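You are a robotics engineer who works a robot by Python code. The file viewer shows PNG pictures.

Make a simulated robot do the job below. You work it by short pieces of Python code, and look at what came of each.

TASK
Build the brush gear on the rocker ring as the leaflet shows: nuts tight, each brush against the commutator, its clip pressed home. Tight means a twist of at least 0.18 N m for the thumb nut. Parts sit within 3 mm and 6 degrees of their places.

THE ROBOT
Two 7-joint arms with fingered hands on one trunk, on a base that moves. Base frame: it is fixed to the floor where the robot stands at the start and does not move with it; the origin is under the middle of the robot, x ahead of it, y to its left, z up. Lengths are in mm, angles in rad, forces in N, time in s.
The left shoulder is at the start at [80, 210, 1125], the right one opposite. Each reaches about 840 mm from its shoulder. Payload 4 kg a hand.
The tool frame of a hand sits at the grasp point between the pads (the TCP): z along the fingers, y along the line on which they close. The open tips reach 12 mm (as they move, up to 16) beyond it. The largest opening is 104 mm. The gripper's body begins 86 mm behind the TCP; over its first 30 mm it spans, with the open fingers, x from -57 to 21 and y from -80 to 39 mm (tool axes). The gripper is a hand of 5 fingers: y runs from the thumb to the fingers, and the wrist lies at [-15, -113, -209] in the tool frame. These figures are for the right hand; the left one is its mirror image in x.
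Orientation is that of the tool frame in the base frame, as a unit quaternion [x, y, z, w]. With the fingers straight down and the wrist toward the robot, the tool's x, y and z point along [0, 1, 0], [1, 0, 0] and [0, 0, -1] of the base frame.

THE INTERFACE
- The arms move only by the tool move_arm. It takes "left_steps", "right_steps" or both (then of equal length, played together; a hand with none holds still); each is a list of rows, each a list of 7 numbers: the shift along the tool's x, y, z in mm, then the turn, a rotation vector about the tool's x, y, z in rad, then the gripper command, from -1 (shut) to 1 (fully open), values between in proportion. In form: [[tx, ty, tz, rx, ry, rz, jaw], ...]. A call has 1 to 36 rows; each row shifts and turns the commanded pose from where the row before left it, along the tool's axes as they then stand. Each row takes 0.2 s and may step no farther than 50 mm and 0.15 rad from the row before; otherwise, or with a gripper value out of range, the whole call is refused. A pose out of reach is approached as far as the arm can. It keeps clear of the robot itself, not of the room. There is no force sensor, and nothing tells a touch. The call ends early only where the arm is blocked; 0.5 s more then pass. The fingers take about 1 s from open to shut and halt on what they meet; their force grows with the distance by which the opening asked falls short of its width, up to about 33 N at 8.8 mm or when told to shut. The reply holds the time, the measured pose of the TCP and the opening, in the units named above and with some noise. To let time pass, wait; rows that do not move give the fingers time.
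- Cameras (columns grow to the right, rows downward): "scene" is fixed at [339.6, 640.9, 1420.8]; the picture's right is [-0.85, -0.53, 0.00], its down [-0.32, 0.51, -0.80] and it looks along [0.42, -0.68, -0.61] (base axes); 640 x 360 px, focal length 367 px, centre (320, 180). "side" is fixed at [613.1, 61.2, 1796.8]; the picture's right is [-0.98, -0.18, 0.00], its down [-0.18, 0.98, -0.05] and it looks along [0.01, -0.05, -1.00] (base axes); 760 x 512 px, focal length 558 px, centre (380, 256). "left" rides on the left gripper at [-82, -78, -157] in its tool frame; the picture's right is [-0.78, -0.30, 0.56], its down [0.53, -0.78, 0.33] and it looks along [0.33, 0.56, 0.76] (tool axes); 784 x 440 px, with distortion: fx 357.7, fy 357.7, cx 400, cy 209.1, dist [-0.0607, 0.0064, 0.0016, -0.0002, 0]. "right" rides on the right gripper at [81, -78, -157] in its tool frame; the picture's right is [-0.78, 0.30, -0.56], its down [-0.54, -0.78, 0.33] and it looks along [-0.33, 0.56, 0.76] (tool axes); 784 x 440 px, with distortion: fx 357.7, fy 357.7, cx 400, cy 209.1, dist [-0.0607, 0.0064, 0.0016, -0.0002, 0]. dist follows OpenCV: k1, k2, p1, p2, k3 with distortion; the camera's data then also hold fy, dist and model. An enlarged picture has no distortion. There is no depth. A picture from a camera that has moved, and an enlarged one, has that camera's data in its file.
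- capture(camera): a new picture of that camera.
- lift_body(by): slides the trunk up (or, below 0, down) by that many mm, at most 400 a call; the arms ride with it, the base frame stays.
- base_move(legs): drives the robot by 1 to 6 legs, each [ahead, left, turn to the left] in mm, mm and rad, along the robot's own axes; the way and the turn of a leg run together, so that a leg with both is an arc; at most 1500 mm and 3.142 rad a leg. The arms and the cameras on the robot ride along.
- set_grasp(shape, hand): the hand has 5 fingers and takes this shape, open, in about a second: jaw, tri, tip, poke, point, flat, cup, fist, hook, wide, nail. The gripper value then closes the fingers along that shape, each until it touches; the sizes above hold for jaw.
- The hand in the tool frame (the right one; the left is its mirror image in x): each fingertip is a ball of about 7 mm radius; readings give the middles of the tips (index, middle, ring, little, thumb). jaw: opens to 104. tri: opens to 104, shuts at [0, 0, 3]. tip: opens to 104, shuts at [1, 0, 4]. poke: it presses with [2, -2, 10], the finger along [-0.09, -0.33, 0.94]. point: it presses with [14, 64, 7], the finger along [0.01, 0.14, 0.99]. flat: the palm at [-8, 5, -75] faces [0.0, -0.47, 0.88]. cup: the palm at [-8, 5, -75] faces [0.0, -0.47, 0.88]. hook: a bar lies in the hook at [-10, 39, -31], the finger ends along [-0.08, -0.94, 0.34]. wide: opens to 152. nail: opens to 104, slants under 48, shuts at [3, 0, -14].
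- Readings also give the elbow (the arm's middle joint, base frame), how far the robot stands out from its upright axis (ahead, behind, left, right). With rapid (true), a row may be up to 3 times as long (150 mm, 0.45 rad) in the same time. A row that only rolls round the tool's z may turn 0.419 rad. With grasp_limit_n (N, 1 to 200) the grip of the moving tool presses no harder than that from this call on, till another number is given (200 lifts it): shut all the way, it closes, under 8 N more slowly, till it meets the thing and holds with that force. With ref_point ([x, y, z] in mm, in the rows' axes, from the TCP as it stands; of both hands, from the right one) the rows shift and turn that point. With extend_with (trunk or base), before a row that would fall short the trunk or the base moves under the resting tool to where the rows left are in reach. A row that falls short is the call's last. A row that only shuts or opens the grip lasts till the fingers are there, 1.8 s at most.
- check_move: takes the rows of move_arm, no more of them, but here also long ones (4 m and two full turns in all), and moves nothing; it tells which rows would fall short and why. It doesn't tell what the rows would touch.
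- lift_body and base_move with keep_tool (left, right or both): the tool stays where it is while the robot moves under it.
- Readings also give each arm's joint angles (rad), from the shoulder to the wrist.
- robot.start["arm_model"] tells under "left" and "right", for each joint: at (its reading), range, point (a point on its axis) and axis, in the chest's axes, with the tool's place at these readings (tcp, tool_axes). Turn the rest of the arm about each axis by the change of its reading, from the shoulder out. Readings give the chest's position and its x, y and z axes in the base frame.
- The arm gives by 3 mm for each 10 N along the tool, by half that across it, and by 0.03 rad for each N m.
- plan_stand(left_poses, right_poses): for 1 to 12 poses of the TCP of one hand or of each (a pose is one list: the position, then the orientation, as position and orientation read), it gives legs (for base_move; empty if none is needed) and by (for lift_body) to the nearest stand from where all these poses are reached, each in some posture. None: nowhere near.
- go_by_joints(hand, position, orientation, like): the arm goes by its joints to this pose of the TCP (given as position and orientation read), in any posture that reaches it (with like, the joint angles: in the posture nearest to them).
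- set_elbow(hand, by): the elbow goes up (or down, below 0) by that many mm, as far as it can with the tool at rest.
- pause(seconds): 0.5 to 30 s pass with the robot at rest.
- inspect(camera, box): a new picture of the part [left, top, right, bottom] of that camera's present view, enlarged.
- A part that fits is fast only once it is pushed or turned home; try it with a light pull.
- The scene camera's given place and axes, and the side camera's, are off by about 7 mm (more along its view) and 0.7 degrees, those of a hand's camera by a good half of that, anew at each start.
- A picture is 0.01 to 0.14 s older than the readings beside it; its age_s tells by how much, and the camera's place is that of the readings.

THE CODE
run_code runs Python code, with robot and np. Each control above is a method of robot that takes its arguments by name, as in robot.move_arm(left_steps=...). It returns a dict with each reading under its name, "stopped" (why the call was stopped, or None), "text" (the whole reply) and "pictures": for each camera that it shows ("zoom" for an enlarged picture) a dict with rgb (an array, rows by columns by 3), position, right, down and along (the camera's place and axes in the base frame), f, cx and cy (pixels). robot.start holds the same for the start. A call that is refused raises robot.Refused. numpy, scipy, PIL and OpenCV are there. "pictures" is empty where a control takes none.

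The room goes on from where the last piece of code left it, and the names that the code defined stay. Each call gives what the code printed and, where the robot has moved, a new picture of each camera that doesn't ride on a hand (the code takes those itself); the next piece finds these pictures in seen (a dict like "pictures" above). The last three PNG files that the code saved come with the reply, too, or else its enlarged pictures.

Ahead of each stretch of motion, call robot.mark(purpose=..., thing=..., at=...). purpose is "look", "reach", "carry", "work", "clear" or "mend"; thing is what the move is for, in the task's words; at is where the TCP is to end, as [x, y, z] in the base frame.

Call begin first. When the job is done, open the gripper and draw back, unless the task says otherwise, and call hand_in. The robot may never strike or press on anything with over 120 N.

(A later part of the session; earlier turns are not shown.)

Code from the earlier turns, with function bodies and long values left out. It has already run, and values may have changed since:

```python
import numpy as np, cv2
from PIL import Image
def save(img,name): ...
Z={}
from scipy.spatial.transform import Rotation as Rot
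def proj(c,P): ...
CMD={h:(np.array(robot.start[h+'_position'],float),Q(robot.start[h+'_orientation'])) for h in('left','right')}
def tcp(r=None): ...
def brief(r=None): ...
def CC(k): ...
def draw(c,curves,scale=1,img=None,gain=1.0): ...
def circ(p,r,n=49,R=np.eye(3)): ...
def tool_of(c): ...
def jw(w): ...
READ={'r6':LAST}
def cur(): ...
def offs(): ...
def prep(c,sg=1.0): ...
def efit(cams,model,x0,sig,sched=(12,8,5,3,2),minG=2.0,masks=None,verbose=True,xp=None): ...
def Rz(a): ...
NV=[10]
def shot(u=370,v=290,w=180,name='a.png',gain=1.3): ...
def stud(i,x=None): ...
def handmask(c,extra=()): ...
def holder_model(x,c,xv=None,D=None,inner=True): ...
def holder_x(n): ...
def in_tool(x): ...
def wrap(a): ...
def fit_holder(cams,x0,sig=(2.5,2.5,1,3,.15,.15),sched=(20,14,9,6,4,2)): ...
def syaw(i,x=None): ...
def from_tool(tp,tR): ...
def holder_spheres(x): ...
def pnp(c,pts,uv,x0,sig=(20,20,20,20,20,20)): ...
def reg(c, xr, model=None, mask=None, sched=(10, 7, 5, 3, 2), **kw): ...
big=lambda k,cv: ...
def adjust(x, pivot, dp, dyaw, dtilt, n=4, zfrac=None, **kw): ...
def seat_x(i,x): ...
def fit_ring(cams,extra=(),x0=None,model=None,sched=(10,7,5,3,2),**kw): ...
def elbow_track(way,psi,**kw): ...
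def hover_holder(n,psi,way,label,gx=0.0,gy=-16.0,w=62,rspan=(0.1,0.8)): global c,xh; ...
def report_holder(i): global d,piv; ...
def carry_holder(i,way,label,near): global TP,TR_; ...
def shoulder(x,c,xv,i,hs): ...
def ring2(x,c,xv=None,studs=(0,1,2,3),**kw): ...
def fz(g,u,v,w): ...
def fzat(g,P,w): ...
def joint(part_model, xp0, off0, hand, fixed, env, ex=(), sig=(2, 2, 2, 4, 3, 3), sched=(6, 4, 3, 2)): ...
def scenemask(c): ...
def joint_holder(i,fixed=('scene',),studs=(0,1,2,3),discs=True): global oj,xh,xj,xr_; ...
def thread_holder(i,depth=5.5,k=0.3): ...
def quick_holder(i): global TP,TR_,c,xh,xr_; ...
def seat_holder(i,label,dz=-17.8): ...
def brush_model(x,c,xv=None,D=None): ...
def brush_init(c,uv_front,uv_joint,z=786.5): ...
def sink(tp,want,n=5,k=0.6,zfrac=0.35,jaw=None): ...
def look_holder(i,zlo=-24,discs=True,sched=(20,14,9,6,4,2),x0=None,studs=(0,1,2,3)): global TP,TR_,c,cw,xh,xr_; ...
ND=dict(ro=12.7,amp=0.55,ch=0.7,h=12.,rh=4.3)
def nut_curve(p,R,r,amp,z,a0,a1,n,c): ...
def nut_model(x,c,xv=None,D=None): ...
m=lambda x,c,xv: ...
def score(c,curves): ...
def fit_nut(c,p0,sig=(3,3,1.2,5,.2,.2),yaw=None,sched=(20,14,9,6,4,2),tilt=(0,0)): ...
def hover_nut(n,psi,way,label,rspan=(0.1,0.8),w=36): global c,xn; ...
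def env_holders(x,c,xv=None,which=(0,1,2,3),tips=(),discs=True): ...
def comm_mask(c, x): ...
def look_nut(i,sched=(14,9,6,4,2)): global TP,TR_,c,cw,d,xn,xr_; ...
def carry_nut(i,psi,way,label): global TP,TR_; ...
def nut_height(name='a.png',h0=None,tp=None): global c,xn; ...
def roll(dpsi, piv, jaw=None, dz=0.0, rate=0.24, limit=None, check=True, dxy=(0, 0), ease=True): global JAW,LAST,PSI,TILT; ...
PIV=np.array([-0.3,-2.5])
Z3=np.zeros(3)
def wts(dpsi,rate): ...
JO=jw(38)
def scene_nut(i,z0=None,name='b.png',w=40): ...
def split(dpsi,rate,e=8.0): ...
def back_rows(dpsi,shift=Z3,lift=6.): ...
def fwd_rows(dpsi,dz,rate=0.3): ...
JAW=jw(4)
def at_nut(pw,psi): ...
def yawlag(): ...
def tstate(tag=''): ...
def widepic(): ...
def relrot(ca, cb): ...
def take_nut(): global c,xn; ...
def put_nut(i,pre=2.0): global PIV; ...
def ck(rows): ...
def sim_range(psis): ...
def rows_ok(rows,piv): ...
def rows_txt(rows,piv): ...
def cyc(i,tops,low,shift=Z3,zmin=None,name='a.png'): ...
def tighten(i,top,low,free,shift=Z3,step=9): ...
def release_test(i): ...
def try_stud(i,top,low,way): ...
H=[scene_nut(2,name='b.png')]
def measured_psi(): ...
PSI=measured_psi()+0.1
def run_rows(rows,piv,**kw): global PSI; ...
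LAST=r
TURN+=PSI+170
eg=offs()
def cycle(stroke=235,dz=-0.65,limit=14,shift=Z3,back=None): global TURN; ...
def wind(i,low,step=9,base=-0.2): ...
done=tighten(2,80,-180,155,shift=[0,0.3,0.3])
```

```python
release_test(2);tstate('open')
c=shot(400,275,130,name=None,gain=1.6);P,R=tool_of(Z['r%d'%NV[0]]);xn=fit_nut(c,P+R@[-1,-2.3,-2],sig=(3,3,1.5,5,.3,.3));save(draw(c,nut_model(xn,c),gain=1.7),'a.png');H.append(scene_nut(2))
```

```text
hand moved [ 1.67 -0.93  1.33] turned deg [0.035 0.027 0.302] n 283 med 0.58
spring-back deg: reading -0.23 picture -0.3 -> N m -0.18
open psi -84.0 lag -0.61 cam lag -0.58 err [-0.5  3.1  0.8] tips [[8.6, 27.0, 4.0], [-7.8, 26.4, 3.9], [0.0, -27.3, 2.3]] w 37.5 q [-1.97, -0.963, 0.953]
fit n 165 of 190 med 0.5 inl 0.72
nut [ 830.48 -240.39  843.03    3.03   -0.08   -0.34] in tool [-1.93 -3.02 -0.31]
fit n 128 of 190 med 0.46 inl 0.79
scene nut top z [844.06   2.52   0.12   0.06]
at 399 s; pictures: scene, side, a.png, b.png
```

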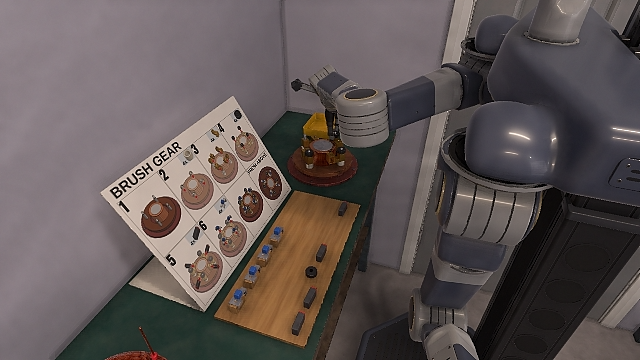

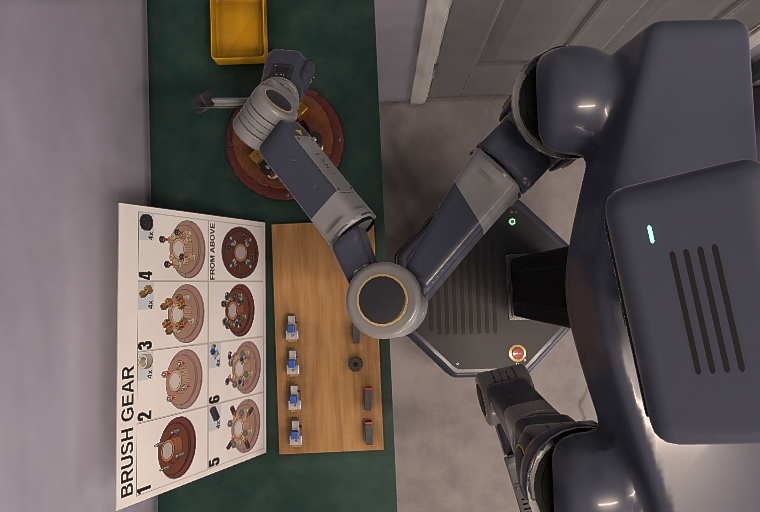

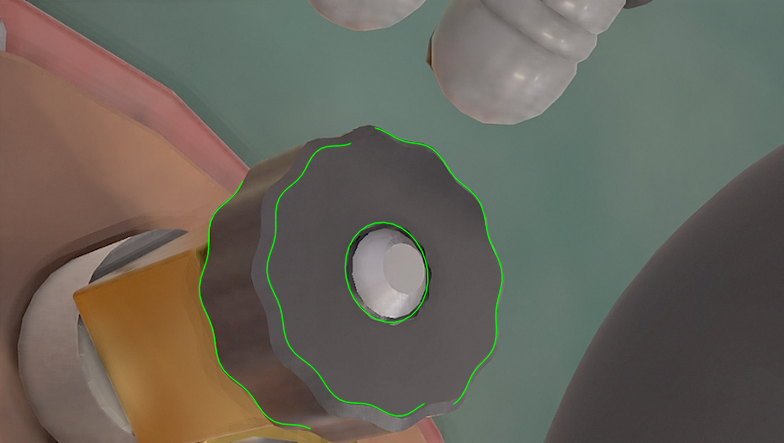

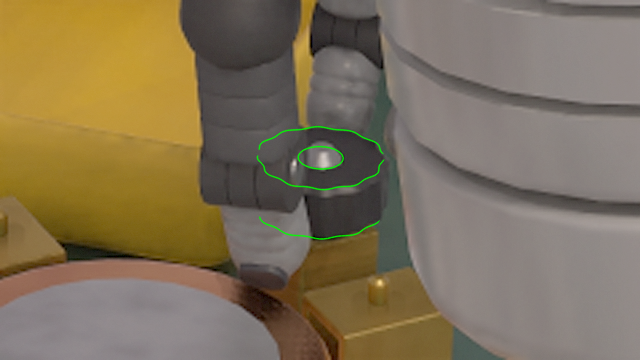

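```python
sh=CMD['right'][1]@np.array([-1.2,0,0])+[0,0,-0.5]
run_rows(back_rows(24,shift=sh)+[(Z3,0,JO),(Z3,0,-1),(Z3,0,-1),(Z3,0,-1)],PIV,limit=19,quiet=True);tstate('shut')
run_rows(fwd_rows(-36,0,0.15),PIV,quiet=True);tstate('free')
def wind(i,low,step=9,base=-0.2,thr=0.4):
    while PSI-step>=low:
        if yawlag()>base+thr or LAST['right_fingertips'][4][0]<-4.5: return True
        run_rows([(Z3,-step/2,-1),(Z3,-step/2,-1)],PIV,quiet=True,check=False);tstate('wind')
    return False
print(wind(2,-180,10,base=-0.4))
c=shot(400,275,150,gain=1.6);scene_nut(2)
```

```text
shut psi -60.0 lag -0.57 cam lag -0.49 err [-1.7  1.8  1.1] tips [[9.2, 14.2, 4.5], [-9.0, 11.6, 2.7], [-1.2, -20.6, 3.1]] w 17.1 q [-1.738, -0.602, 0.3]
free psi -96.0 lag -0.31 cam lag -0.41 err [-0.3  3.3  0.3] tips [[8.8, 14.2, 3.0], [-9.0, 11.6, 2.7], [-1.9, -20.9, 3.1]] w 15.7 q [-2.054, -1.114, 1.199]
wind psi -106.0 lag -0.1 cam lag -0.05 err [-0.2  3.8  0.2] tips [[8.8, 14.2, 3.0], [-9.0, 11.6, 2.7], [-0.4, -19.9, 2.9]] w 16.0 q [-2.08, -1.25, 1.365]
wind psi -116.0 lag -0.13 cam lag -0.24 err [1.  3.5 0.1] tips [[8.8, 14.2, 3.0], [-9.1, 13.7, 2.2], [-0.4, -19.9, 2.9]] w 16.3 q [-2.114, -1.374, 1.532]
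wind psi -126.0 lag 0.25 cam lag 0.21 err [1.1 3.5 0.1] tips [[9.4, 13.1, 4.2], [-9.1, 13.7, 2.2], [0.4, -20.3, 2.8]] w 15.2 q [-2.135, -1.482, 1.682]
True
fit n 75 of 190 med 0.52 inl 0.83
scene nut top z [844.15  10.91   0.03   0.02]
at 405 s; pictures: scene, side, a.png, b.png
```

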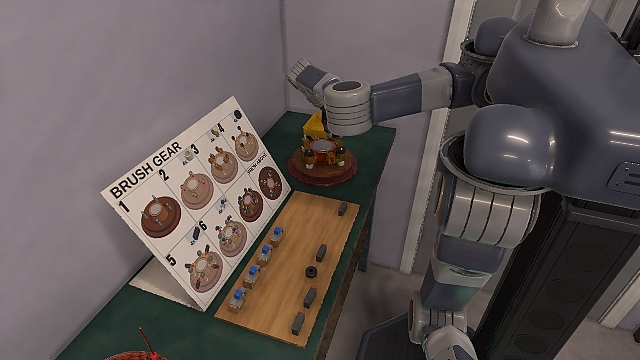

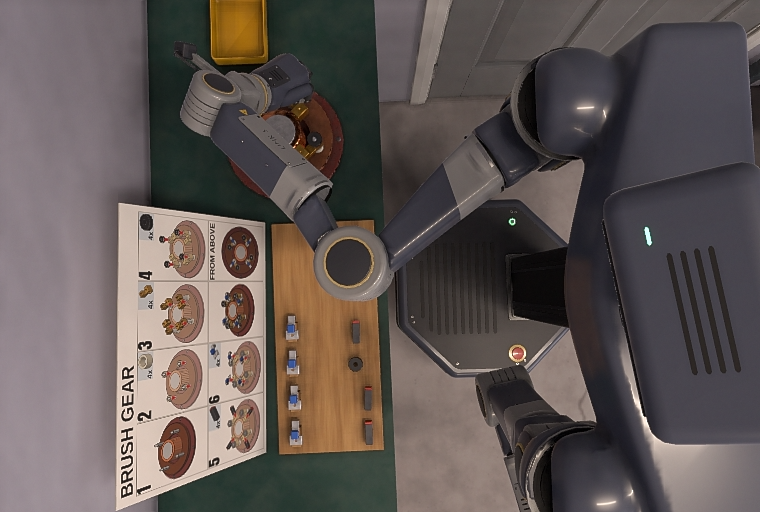

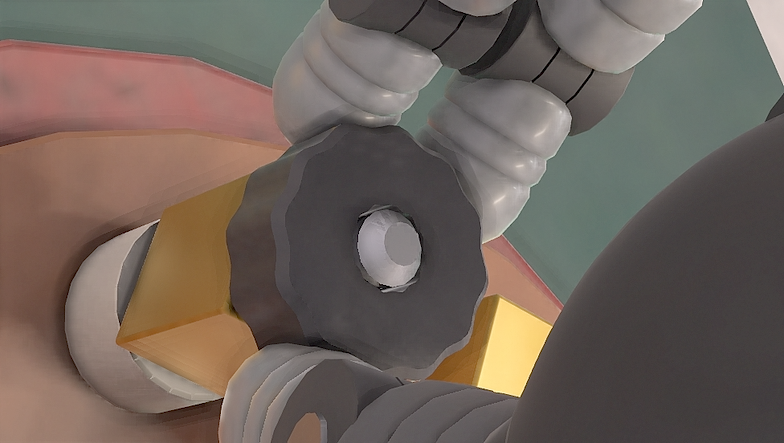

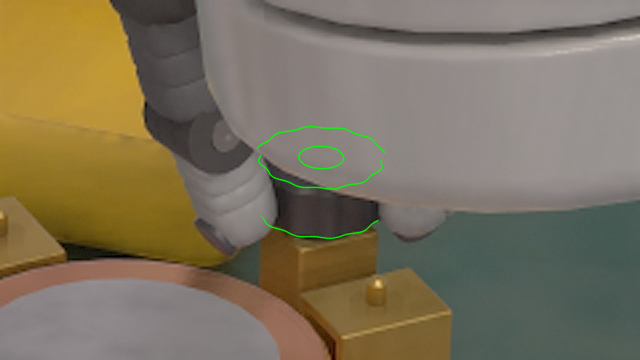

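```python
def phase():
    cc=shot(400,275,130,name=None);P,R=tool_of(Z['r%d'%NV[0]]);mk=[handmask(cc)]
    flat=dict(ND,amp=0.);x=efit([cc],lambda x,c,xv:nut_model(x,c,xv,flat),np.r_[P+R@[-0.5,-2.5,-0.8],0,0,0],[3,3,1.2,.01,.1,.1],sched=(20,14,9,6),masks=mk,minG=1.0,verbose=False)
    # phase of the 12 lobes from the edge radius along the free arcs
    im=prep(cc);best=[]
    ph=np.arange(0,30,1.);sc=[score(cc,[nut_curve(x[:3],Rz(a),ND['ro']-0.2,ND['amp']*1.2,-0.45,130,230,60,cc),nut_curve(x[:3],Rz(a),ND['ro']-0.2,ND['amp']*1.2,-10.5,-50,50,60,cc)]) for a in ph]
    x[3]=ph[int(np.argmax(sc))];x=efit([cc],nut_model,x,(3,3,1.2,5,.1,.1),sched=(4,3,2),masks=mk,minG=1.0,verbose=False)
    return round(x[3]%30,1),cc,x
def step(a=6,limit=None):
    run_rows([(Z3,-a/2,-1),(Z3,-a/2,-1)],PIV,quiet=True,check=False,limit=limit);p,cc,x=phase()
    print('psi',round(PSI),'lag',round(yawlag(),2),'err',offs().round(1),'lobes',p,'tips x',np.array(LAST['right_fingertips'])[[0,1,4],0],'w',LAST['right_width']);return p,cc,x
print('lobes',phase()[0]);ims=[]
for k in range(3):
    p,cc,x=step(6,25);ims.append(draw(cc,nut_model(x,cc),gain=1.7)[:,150:650])
    if yawlag()>0.65 or LAST['right_fingertips'][4][0]<-4.2:break
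save(np.hstack(ims),'a.png')
```

```text
lobes 7.4
psi -132 lag -0.09 err [ 1.3  4.5 -0.2] lobes 3.9 tips x [  9.7 -10.2  -0.3] w 14.3
psi -138 lag 0.2 err [ 1.4  4.3 -0.5] lobes 29.8 tips x [  9.7 -10.2  -0.3] w 14.1
psi -144 lag -0.0 err [ 1.5  4.3 -0.2] lobes 24.3 tips x [  9.7 -10.2  -0.3] w 13.8
at 408 s; pictures: scene, side, a.png
```

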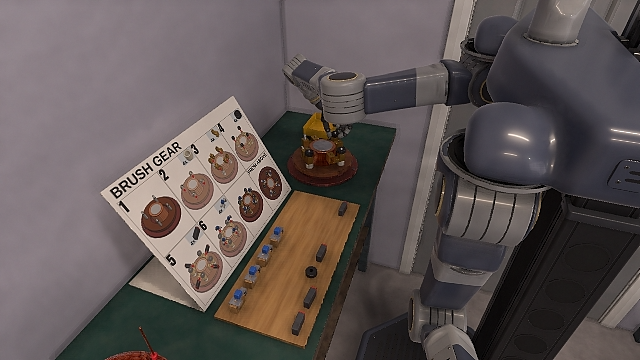

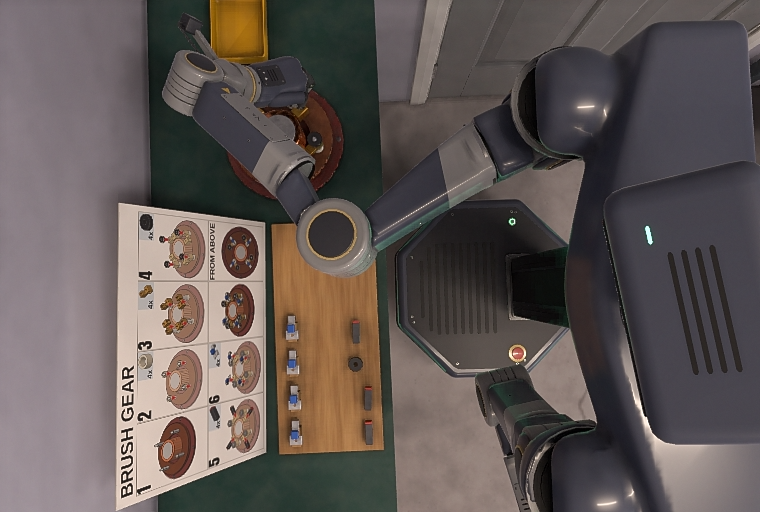

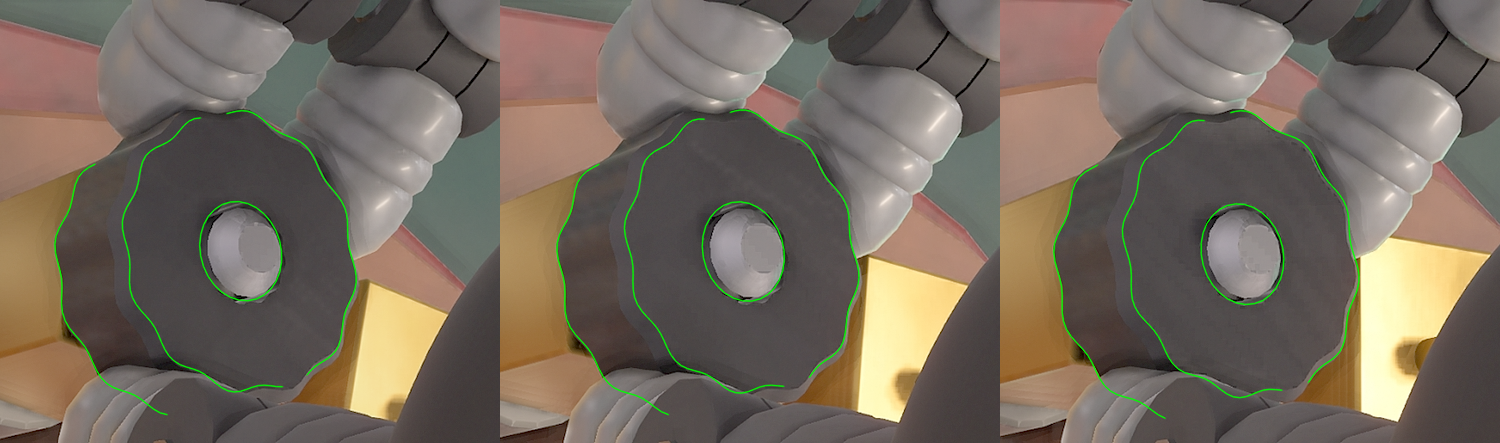

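```python
import inspect as _ins, types
print(PSI,JAW,cur(),tcp())
```

```text
-143.99999999999991 -1 [ 829.52041352 -244.10412827  841.73472288] (array([ 831. , -239.8,  841.5]), array([[ 0.58777548, -0.80901939,  0.00275794],
       [-0.80899939, -0.58772748,  0.00981777],
       [-0.00632185, -0.00800182, -0.999948  ]]))
at 408 s; pictures: none, as the robot has not moved
```

```python
robot.mark(purpose='work',thing='tighten third thumb nut',at=[831,-240,842])
p,cc,x=step(6)
p,cc,x=step(6)
save(draw(cc,nut_model(x,cc),gain=1.6),'a.png')
```

```text
psi -150 lag 0.16 err [ 1.7  3.9 -0.1] lobes 21.7 tips x [ 9.1 -9.9 -1.2] w 13.8
psi -156 lag 0.34 err [ 1.7  4.2 -0.3] lobes 13.6 tips x [  9.1 -10.3   0.2] w 14.4
at 409 s; pictures: scene, side, a.png
```

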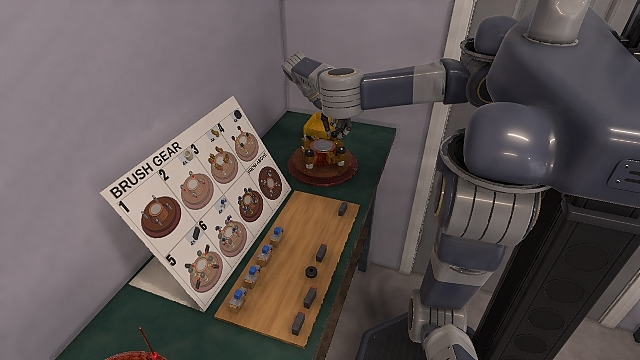

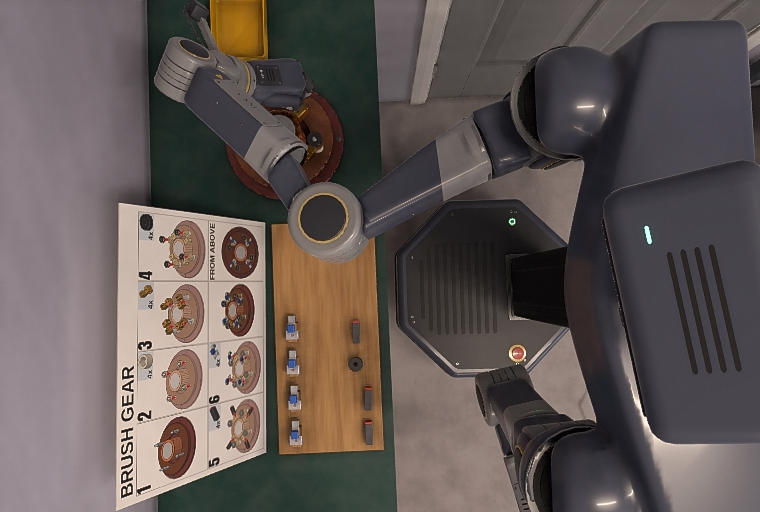

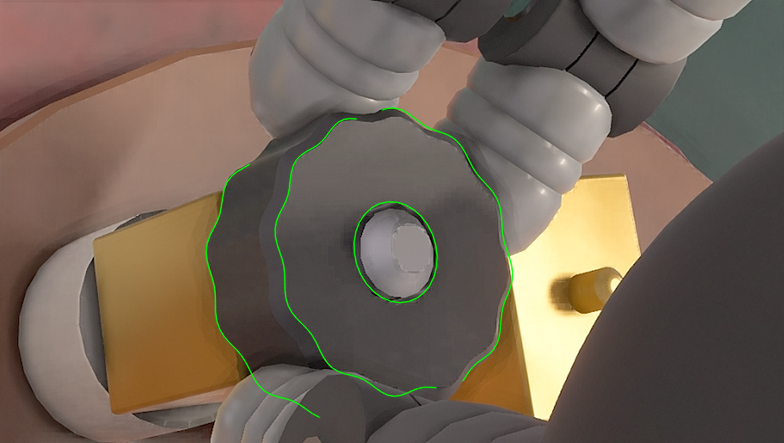

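```python
p,cc,x=step(6);i1=draw(cc,nut_model(x,cc),gain=1.6)
p,cc,x=step(6);i2=draw(cc,nut_model(x,cc),gain=1.6)
save(np.vstack([i1,i2]),'a.png')
```

```text
psi -162 lag 0.07 err [ 2.7  3.  -0.3] lobes 7.7 tips x [  9.8 -10.3   0.2] w 14.3
psi -168 lag 0.34 err [1.4 3.2 0.6] lobes 0.0 tips x [ 8.3 -8.3  0.2] w 14.8
at 411 s; pictures: scene, side, a.png
```

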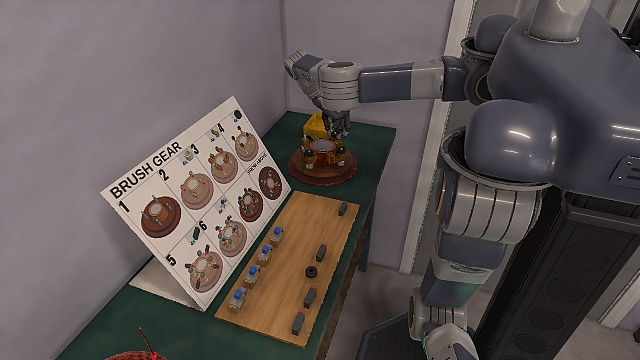

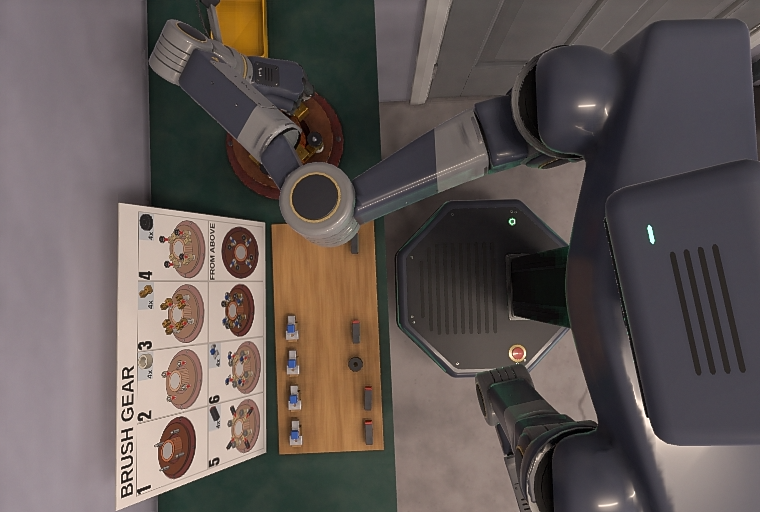

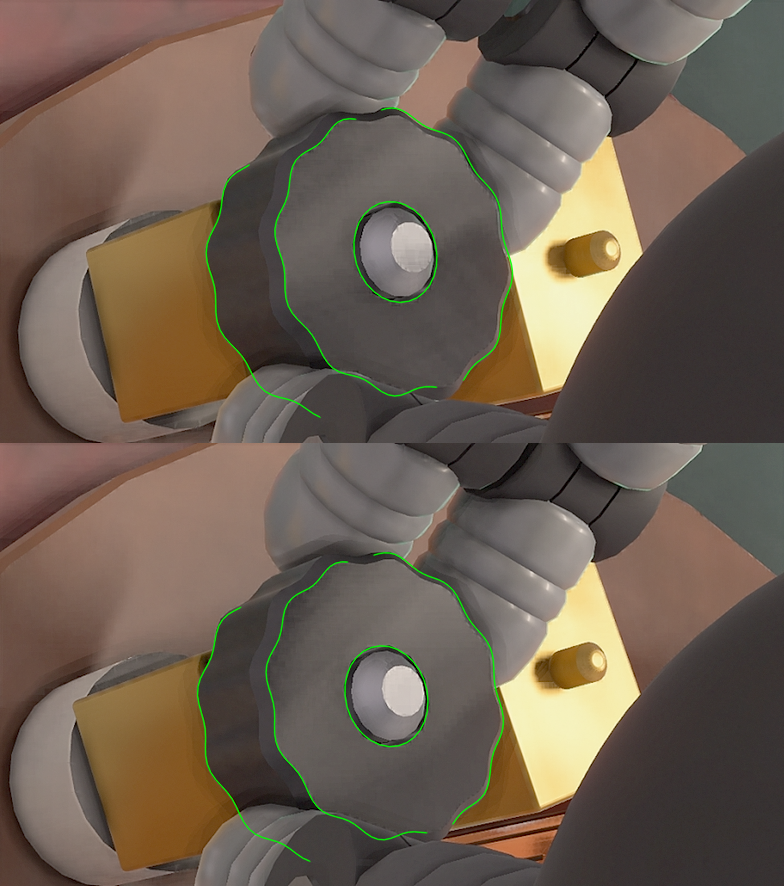

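```python
ims=[]
for i in (0,3,2):
    x=scene_nut(i,name='b.png');ims.append(np.array(Image.open('b.png')))
save(np.vstack(ims),'b.png');print(TURN)
```

```text
fit n 165 of 190 med 0.57 inl 0.7
scene nut top z [843.69  -2.09   0.02   0.01]
fit n 176 of 190 med 0.51 inl 0.72
scene nut top z [843.92  23.57  -0.02  -0.02]
fit n 114 of 190 med 0.46 inl 0.67
scene nut top z [843.75  -0.41  -0.14  -0.08]
1245.0
at 411 s; pictures: b.png
```

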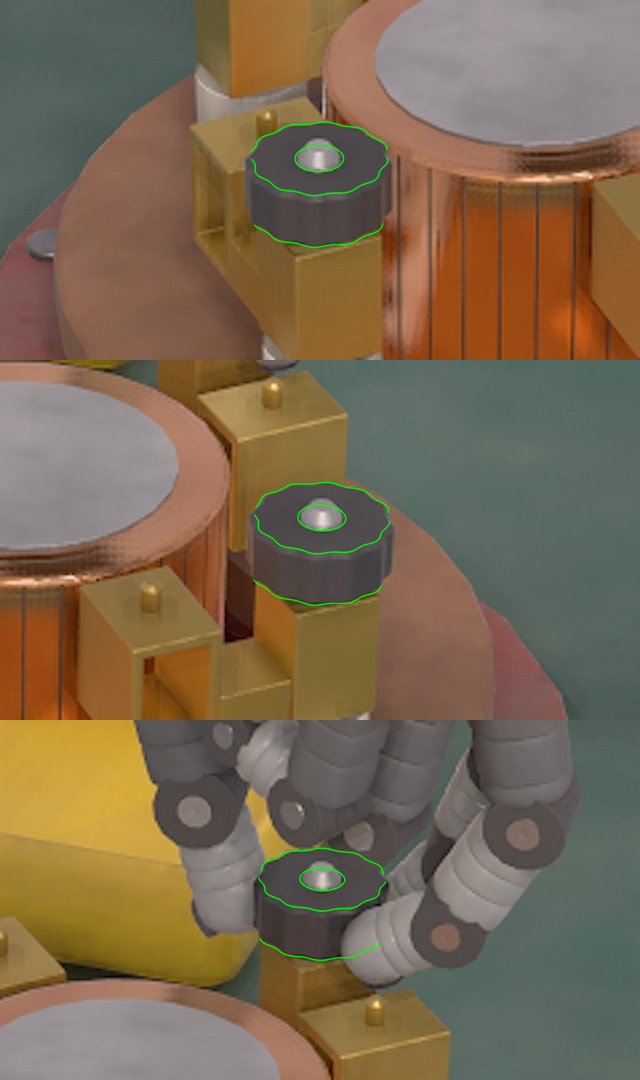

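```python
print(rows_ok([(Z3,-6,-1)]*4,PIV))
p,cc,x=step(6);i1=draw(cc,nut_model(x,cc),gain=1.6)
p,cc,x=step(6);i2=draw(cc,nut_model(x,cc),gain=1.6)
save(np.vstack([i1,i2]),'a.png');brief()
```

```text
True
psi -174 lag 0.32 err [ 0.6  1.9 -0. ] lobes 27.7 tips x [ 8.3 -7.9 -1.2] w 14.7
psi -180 lag 0.4 err [ 0.6  1.9 -0. ] lobes 22.5 tips x [ 8.3 -7.6 -1.2] w 14.3
t 412.1 P [ 829.5 -240.8  841.7] err [ 0.6  1.9 -0. ] rot err deg [0.32 0.16 0.4 ] w 14.3 tips [8.3, 13.3, 3.2] [-1.2, -20.0, 3.4] elbow [706.2, -45.5, 1102.3] q [-0.19  1.48  1.73  0.99 -1.95 -1.92  2.5 ]
at 412 s; pictures: scene, side, a.png
```

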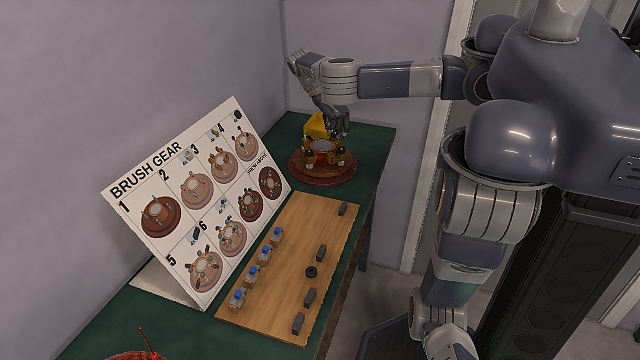

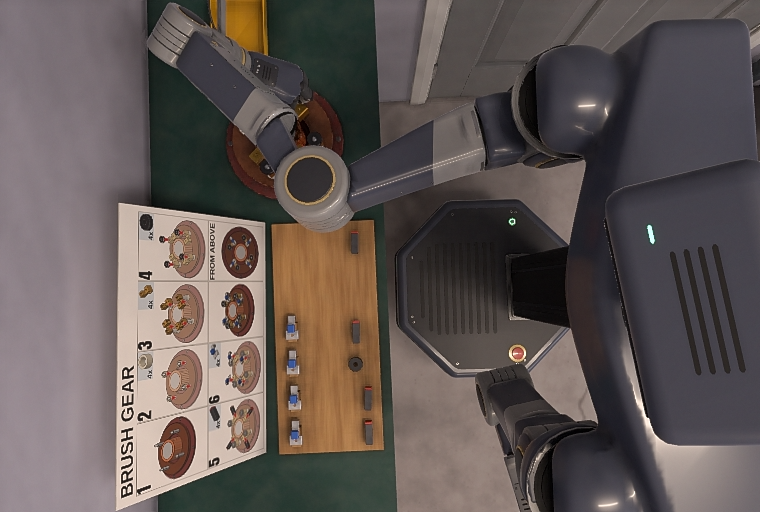

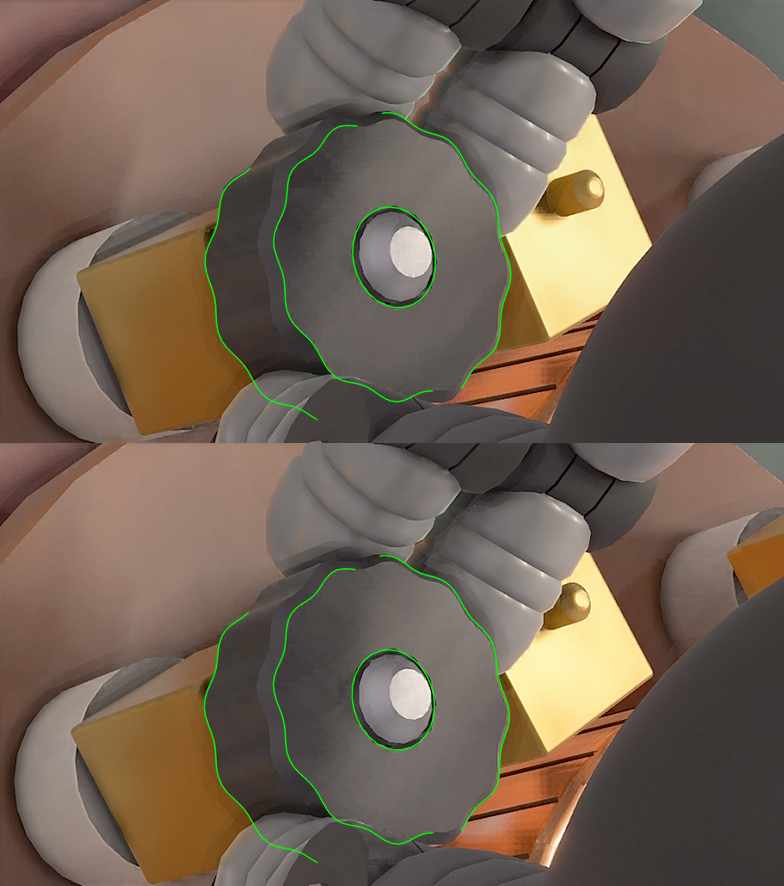

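```python
p,cc,x=step(6);i1=draw(cc,nut_model(x,cc),gain=1.6)
p,cc,x=step(6);i2=draw(cc,nut_model(x,cc),gain=1.6)
save(np.vstack([i1,i2]),'a.png');brief();print(rows_ok([(Z3,-6,-1)]*2,PIV))
```

```text
psi -186 lag 0.16 err [ 0.8  1.8 -0.2] lobes 17.0 tips x [ 8.3 -7.6 -1.2] w 14.4
psi -192 lag 0.72 err [ 1.6  4.1 -0.2] lobes 14.1 tips x [ 8.3 -7.6 -1.2] w 14.3
t 413.6 P [ 830.5 -238.1  841.5] err [ 1.6  4.1 -0.2] rot err deg [ 0.29 -0.36  0.72] w 14.3 tips [8.3, 13.2, 3.9] [-1.2, -20.0, 3.4] elbow [714.9, -58.7, 1111.9] q [-0.14  1.51  1.76  0.98 -1.9  -1.96  2.68]
True
at 414 s; pictures: scene, side, a.png
```

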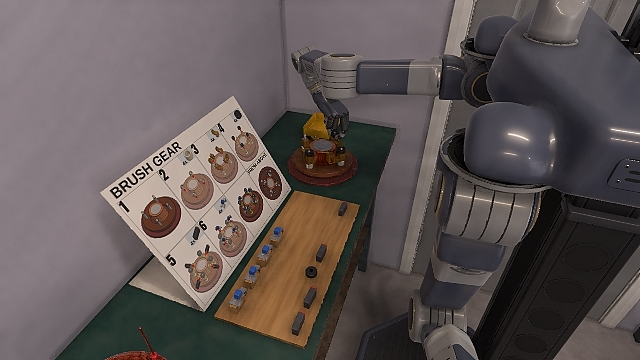

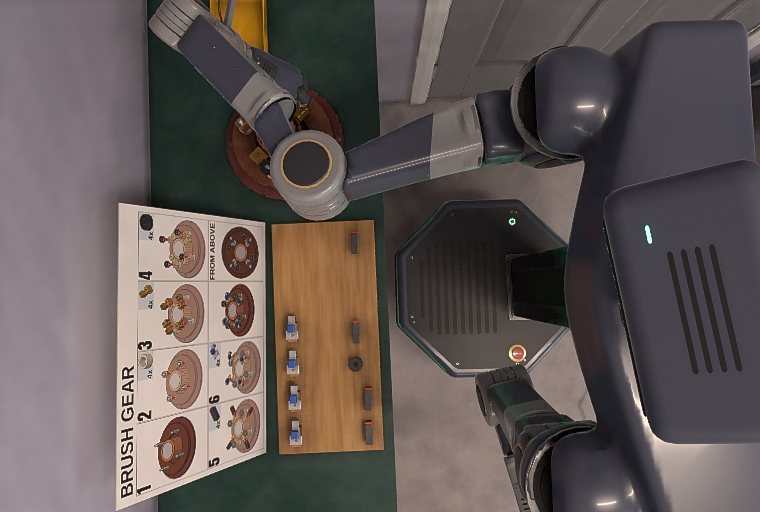

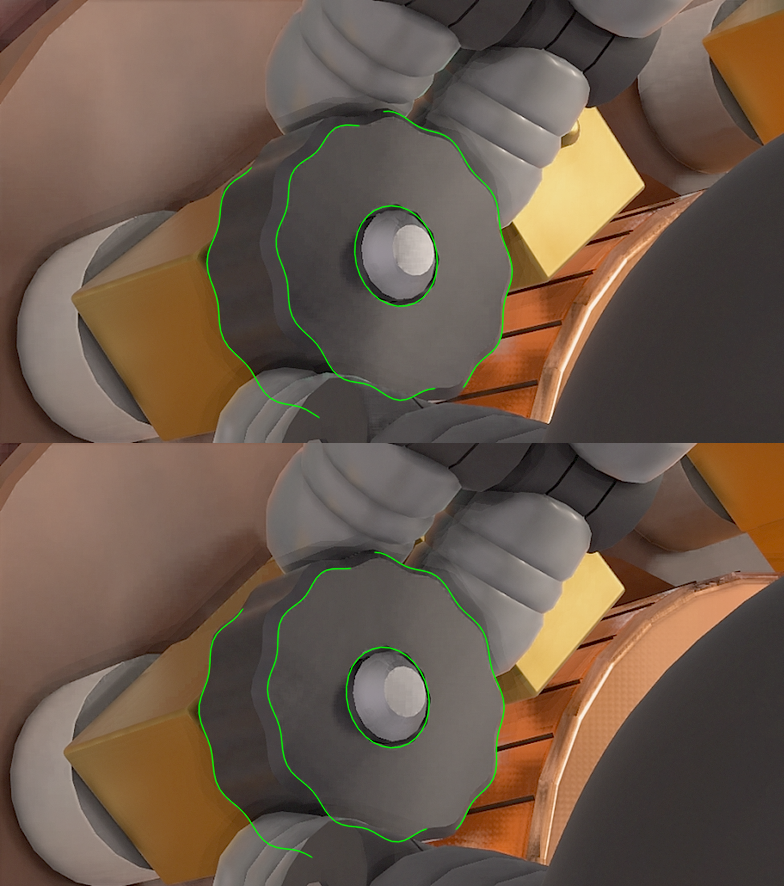

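```python
p,cc,x=step(6);i1=draw(cc,nut_model(x,cc),gain=1.6)
if LAST['right_fingertips'][4][0]>-3.5:
    p,cc,x=step(5)
i2=draw(cc,nut_model(x,cc),gain=1.6)
save(np.vstack([i1,i2]),'a.png');brief();print(rows_ok([(Z3,-6,-1)],PIV))
```

```text
psi -198 lag 0.91 err [ 1.6  4.2 -0.3] lobes 9.4 tips x [ 8.3 -7.6 -1.2] w 14.3
psi -203 lag 0.57 err [ 3.   5.8 -0.4] lobes 9.6 tips x [ 8.3 -8.7 -0.7] w 13.5
t 415.0 P [ 831.9 -235.9  841.3] err [ 3.   5.8 -0.4] rot err deg [ 0.44 -0.26  0.57] w 13.5 tips [8.3, 13.2, 3.9] [-0.7, -19.5, 3.0] elbow [719.8, -71.0, 1118.8] q [-0.09  1.54  1.82  0.98 -1.86 -1.97  2.84]
True
at 415 s; pictures: scene, side, a.png
```

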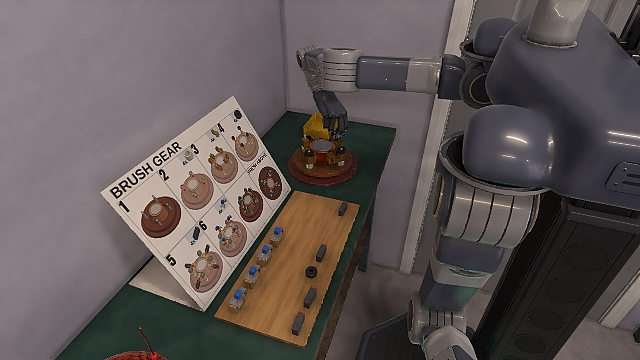

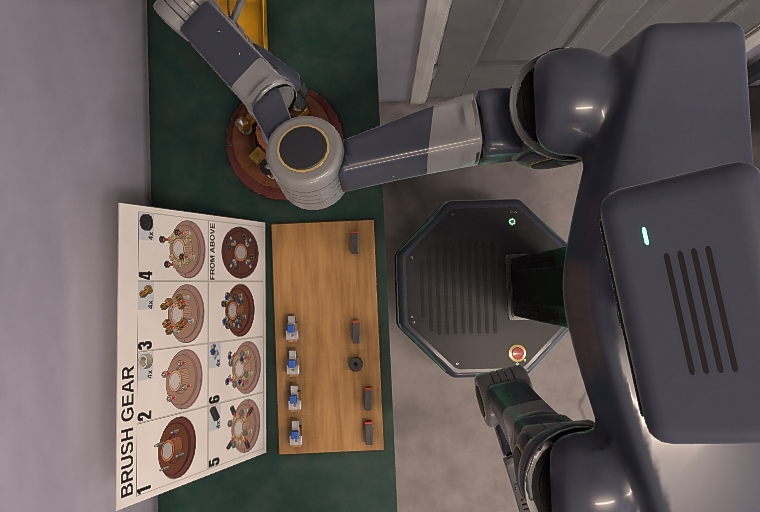

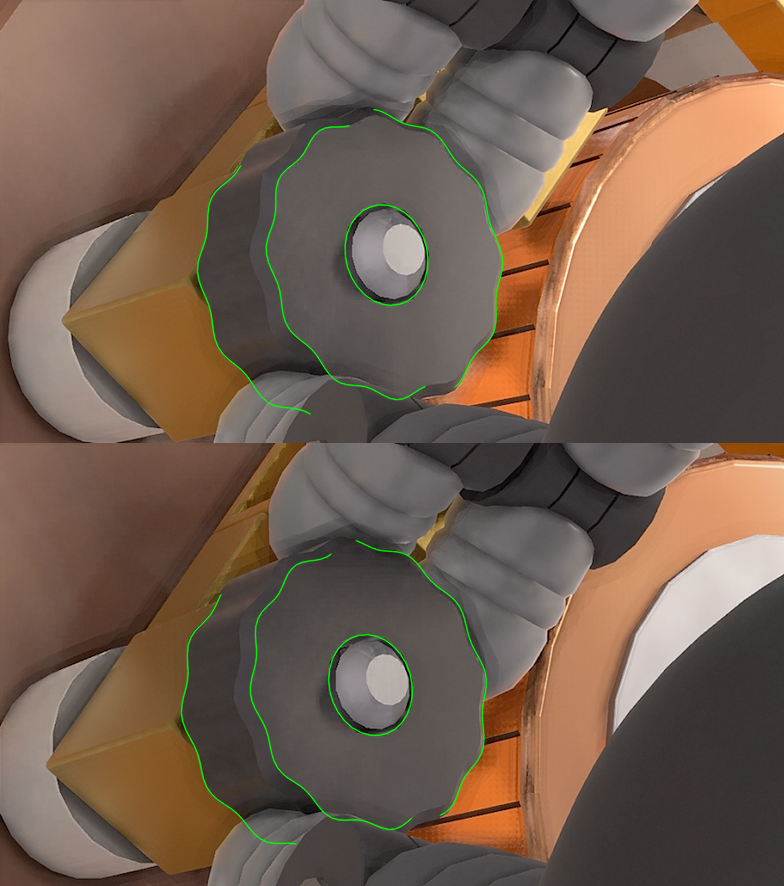

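```python
robot.mark(purpose='clear',thing='let go of third thumb nut',at=[829,-242,852])
wa=widepic();l1=yawlag();ya=np.degrees(Rot.from_matrix(tool_of(robot.capture(camera='right')['pictures']['right'])[1]@CMD['right'][1].T).as_rotvec())[2]
run_rows([(np.array([0,0,3.]),0,jw(26)),(np.array([0,0,8.]),0,JO)],PIV,check=False,limit=200)
wb=widepic();x=relrot(wa,wb);print('spring-back reading',l1-yawlag(),'picture',-x[5],x)
x=scene_nut(2)
print([k for k in Z if k.startswith('r') and k[1:].isdigit()][-70:])
```

```text
t 416.0 P [ 828.7 -240.9  852.5] err [-0.2  0.8 -0.2] rot err deg [ 0.    0.   -0.41] w 36.1 tips [8.0, 25.2, 4.1] [0.0, -28.5, 2.9] elbow [720.7, -73.2, 1126.5] q [-0.08  1.56  1.82  0.98 -1.87 -1.98  2.85]
hand moved [-1.87 -4.37 10.27] turned deg [-0.242  0.584 -1.006] n 114 med 1.28
spring-back reading 0.9851549614739721 picture 1.0059080892913699 [-1.86751518 -4.37233134 10.27108226 -0.24205258  0.58384593 -1.00590809]
fit n 128 of 190 med 0.48 inl 0.83
scene nut top z [843.69  10.64  -0.18  -0.1 ]
['r29', 'r30', 'r31', 'r32', 'r33', 'r34', 'r35', 'r36', 'r37', 'r38', 'r39', 'r40', 'r41', 'r42', 'r43', 'r44', 'r45', 'r46', 'r47', 'r48', 'r49', 'r50', 'r51', 'r52', 'r53', 'r54', 'r55', 'r56', 'r57', 'r58', 'r59', 'r60', 'r61', 'r62', 'r63', 'r64', 'r65', 'r66', 'r67', 'r68', 'r69', 'r70', 'r71', 'r72', 'r73', 'r74', 'r75', 'r76', 'r77', 'r78', 'r79', 'r80', 'r81', 'r82', 'r83', 'r84', 'r85', 'r86', 'r87', 'r88', 'r89', 'r90', 'r91', 'r92', 'r93', 'r94', 'r95', 'r96', 'r97', 'r98']
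at 416 s; pictures: scene, side, b.png
```

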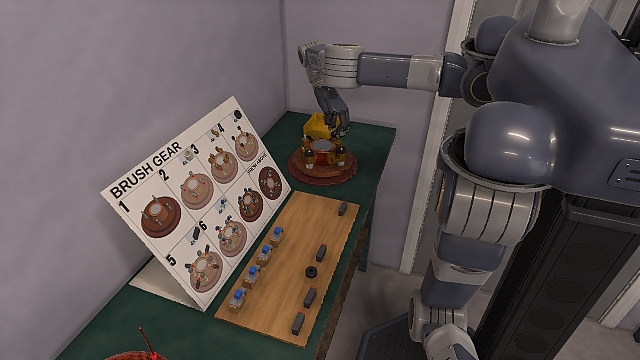

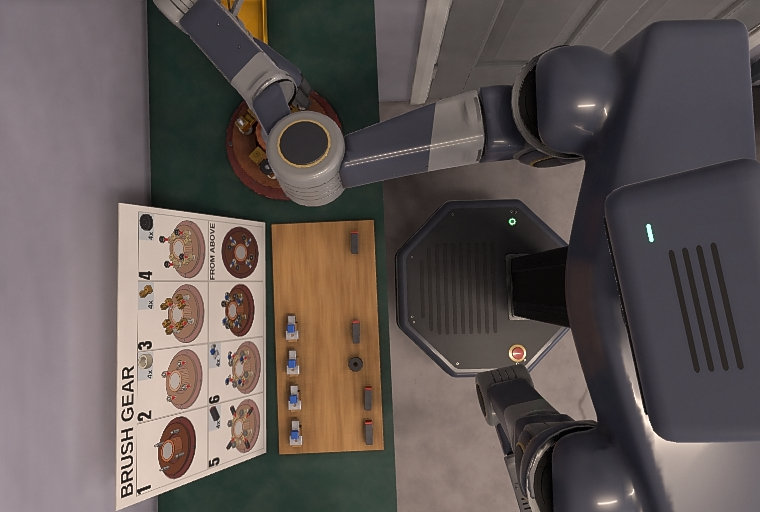

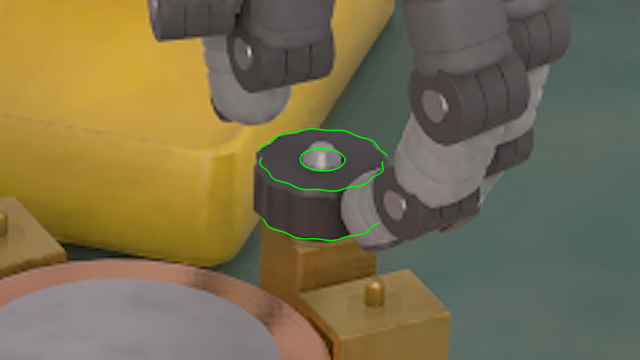

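```python
NUTS=[0,3,2]
for n in range(45,99):
    k='r%d'%n;P,R=tool_of(Z[k]);i=int(np.argmin([np.linalg.norm(P[:2]-stud(j)[:2]) for j in range(4)]))
    print(k,READ[k]['t'],i,P.round(1),round(np.degrees(np.arctan2(R[1,1],R[0,1]))),round(Z[k]['f']),READ[k]['right_width'])
```

```text
r45 134.1 2 [ 821.5 -229.8  823.5] -32 1386 39.5
r46 135.6 2 [ 821.4 -232.4  823.4] -32 1386 57.8
r47 143.2 0 [738.7  22.2 803.4] 95 1539 36.3
r48 145.2 0 [740.   24.7 779.9] 95 1738 23.6
r49 146.3 0 [740.3  25.6 780.4] 95 1738 15.5
r50 148.9 0 [ 837.3 -107.1  861.3] 95 1632 14.5
r51 150.8 0 [ 841.7 -104.9  856. ] 95 1632 14.9
r52 151.8 0 [ 841.4 -104.8  851.8] 95 1632 14.8
r53 152.7 0 [ 840.1 -105.1  847.1] 95 1632 14.9
r54 153.6 0 [ 841.2 -104.9  846. ] 95 2143 15.0
r55 157.2 0 [ 840.8 -108.3  846.1] -110 2143 15.7
r56 158.8 0 [ 841.7 -107.7  842.6] -110 2143 34.1
r57 169.1 0 [ 839.3 -108.7  843. ] -120 2143 39.2
r58 209.3 0 [ 839.3 -109.6  842.6] -120 2143 41.4
r59 219.3 0 [ 823.4 -122.2  844.9] -121 2143 36.3
r60 219.3 0 [ 823.4 -122.2  844.9] -121 828 36.3
r61 220.6 0 [ 822.8 -122.8  866. ] -120 828 4.9
r62 225.0 0 [ 842.3 -108.7  841.5] -71 1855 14.1
r63 225.7 0 [ 842.8 -108.3  841.4] -76 1855 14.5
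r64 226.6 0 [ 842.2 -109.   841. ] -82 1855 14.6
r65 227.2 0 [ 841.5 -109.3  840.6] -82 1855 12.2
r66 228.2 0 [ 842.9 -109.1  841.5] -87 1855 11.7
r67 229.0 0 [ 842.9 -109.4  840.2] -92 1855 12.1
r68 230.5 0 [ 841.3 -108.   843.2] -93 1855 40.0
r69 237.5 0 [685.9 157.6 804. ] 55 1539 37.4
r70 240.0 0 [685.4 156.3 778.9] 55 1738 18.7
r71 243.3 3 [ 768.1 -169.4  862.1] 114 1632 17.1
r72 244.8 3 [ 769.2 -169.2  847.4] 114 2143 16.8
r73 253.0 3 [ 770.5 -170.2  845.4] -155 2143 40.2
r74 302.2 3 [ 771.9 -169.2  842.9] 44 1637 23.4
r75 315.6 3 [ 771.1 -173.1  842.7] -79 1856 11.8
r76 317.1 3 [ 772.4 -172.4  842.2] -80 2144 41.1
r77 323.1 0 [684.6 207.4 803.8] 44 1539 37.1
r78 326.3 0 [687.6 209.2 780.2] 44 1738 15.8
r79 330.5 2 [ 833.4 -238.9  863. ] 80 1632 15.4
r80 331.9 2 [ 833.8 -238.9  845.9] 80 2143 15.4
r81 335.3 2 [ 836.7 -241.6  844.2] -32 2143 39.4
r82 397.4 2 [ 831.8 -242.1  840.7] -85 1856 13.0
r83 398.9 2 [ 832.7 -243.2  842.7] -85 2144 37.5
r84 405.4 2 [ 831.2 -243.   842. ] -126 1856 15.2
r85 405.4 2 [ 831.2 -243.   842. ] -126 2144 15.2
r86 406.1 2 [ 830.5 -241.1  841.6] -132 2144 14.3
r87 406.9 2 [ 831.8 -241.3  841.8] -138 2144 14.1
r88 407.6 2 [ 830.5 -241.5  842.5] -144 2144 13.8
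r89 408.3 2 [ 831.7 -242.2  840.4] -150 2144 13.8
r90 408.9 2 [ 830.2 -240.4  840.9] -156 2144 14.4
r91 409.7 2 [ 831.5 -240.1  842. ] -162 2144 14.3
r92 410.5 2 [ 831.  -239.9  841.3] -168 2144 14.8
r93 411.4 2 [ 830.2 -239.9  841.5] -174 2144 14.7
r94 412.1 2 [ 830.8 -239.3  841.6] -180 2144 14.3
r95 413.0 2 [ 830.2 -240.3  841.4] 174 2144 14.4
r96 413.6 2 [ 830.3 -240.   841.5] 169 2144 14.3
r97 414.3 2 [ 830.7 -238.8  840.9] 163 2144 14.3
r98 415.0 2 [ 830.7 -236.9  840.8] 157 2144 13.5
at 416 s; pictures: none, as the robot has not moved
```

```python
def protr(k):
    c=CC(k);P,R=tool_of(Z[k]);i=int(np.argmin([np.linalg.norm(P[:2]-stud(j)[:2]) for j in range(4)]))
    mk=[handmask(c)];p0=np.r_[stud(i)[:2],843.8]
    flat=dict(ND,amp=0.)
    x=efit([c],lambda x,c,xv:nut_model(x,c,xv,flat),np.r_[p0,0,0,0],[3,3,1.2,.01,.1,.1],sched=(30,20,14,9,6),masks=mk,minG=1.0,verbose=False)
    x[3]=max(np.arange(0,30,1.),key=lambda a:score(c,nut_model(np.r_[x[:3],a,x[4:]],c)[:3]))
    x=efit([c],nut_model,x,(3,3,1.2,5,.1,.1),sched=(5,4,3,2),masks=mk,minG=1.0,verbose=False)
    return c,x,i
ims=[]
for k in ('r68','r76','r83','r98'):
    c,x,i=protr(k);u,v=proj(c,x[:3])[0]
    im=draw(c,[circ(x[:3],ND['rh'],30),(circ(x[:3]+[0,0,2.6],2.16,20),(255,0,0))],gain=1.3,scale=3)
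    u=int(u*3);v=int(v*3);ims.append(im[v-200:v+200,u-200:u+200]);print(k,i,x.round(2))
save(np.vstack([np.hstack(ims[:2]),np.hstack(ims[2:])]),'a.png')
save(np.vstack([draw(CC(k),[],gain=1.4) for k in('r75','r76')]),'b.png')
```

```text
r68 0 [ 839.61 -105.8   844.31   28.26    0.05   -0.02]
r76 3 [ 768.47 -170.26  841.49   22.72    0.06   -0.06]
r83 2 [ 830.38 -240.5   842.78    2.84    0.02   -0.05]
r98 2 [ 832.24 -239.46  843.5     9.56   -0.04    0.01]
at 416 s; pictures: a.png, b.png
```

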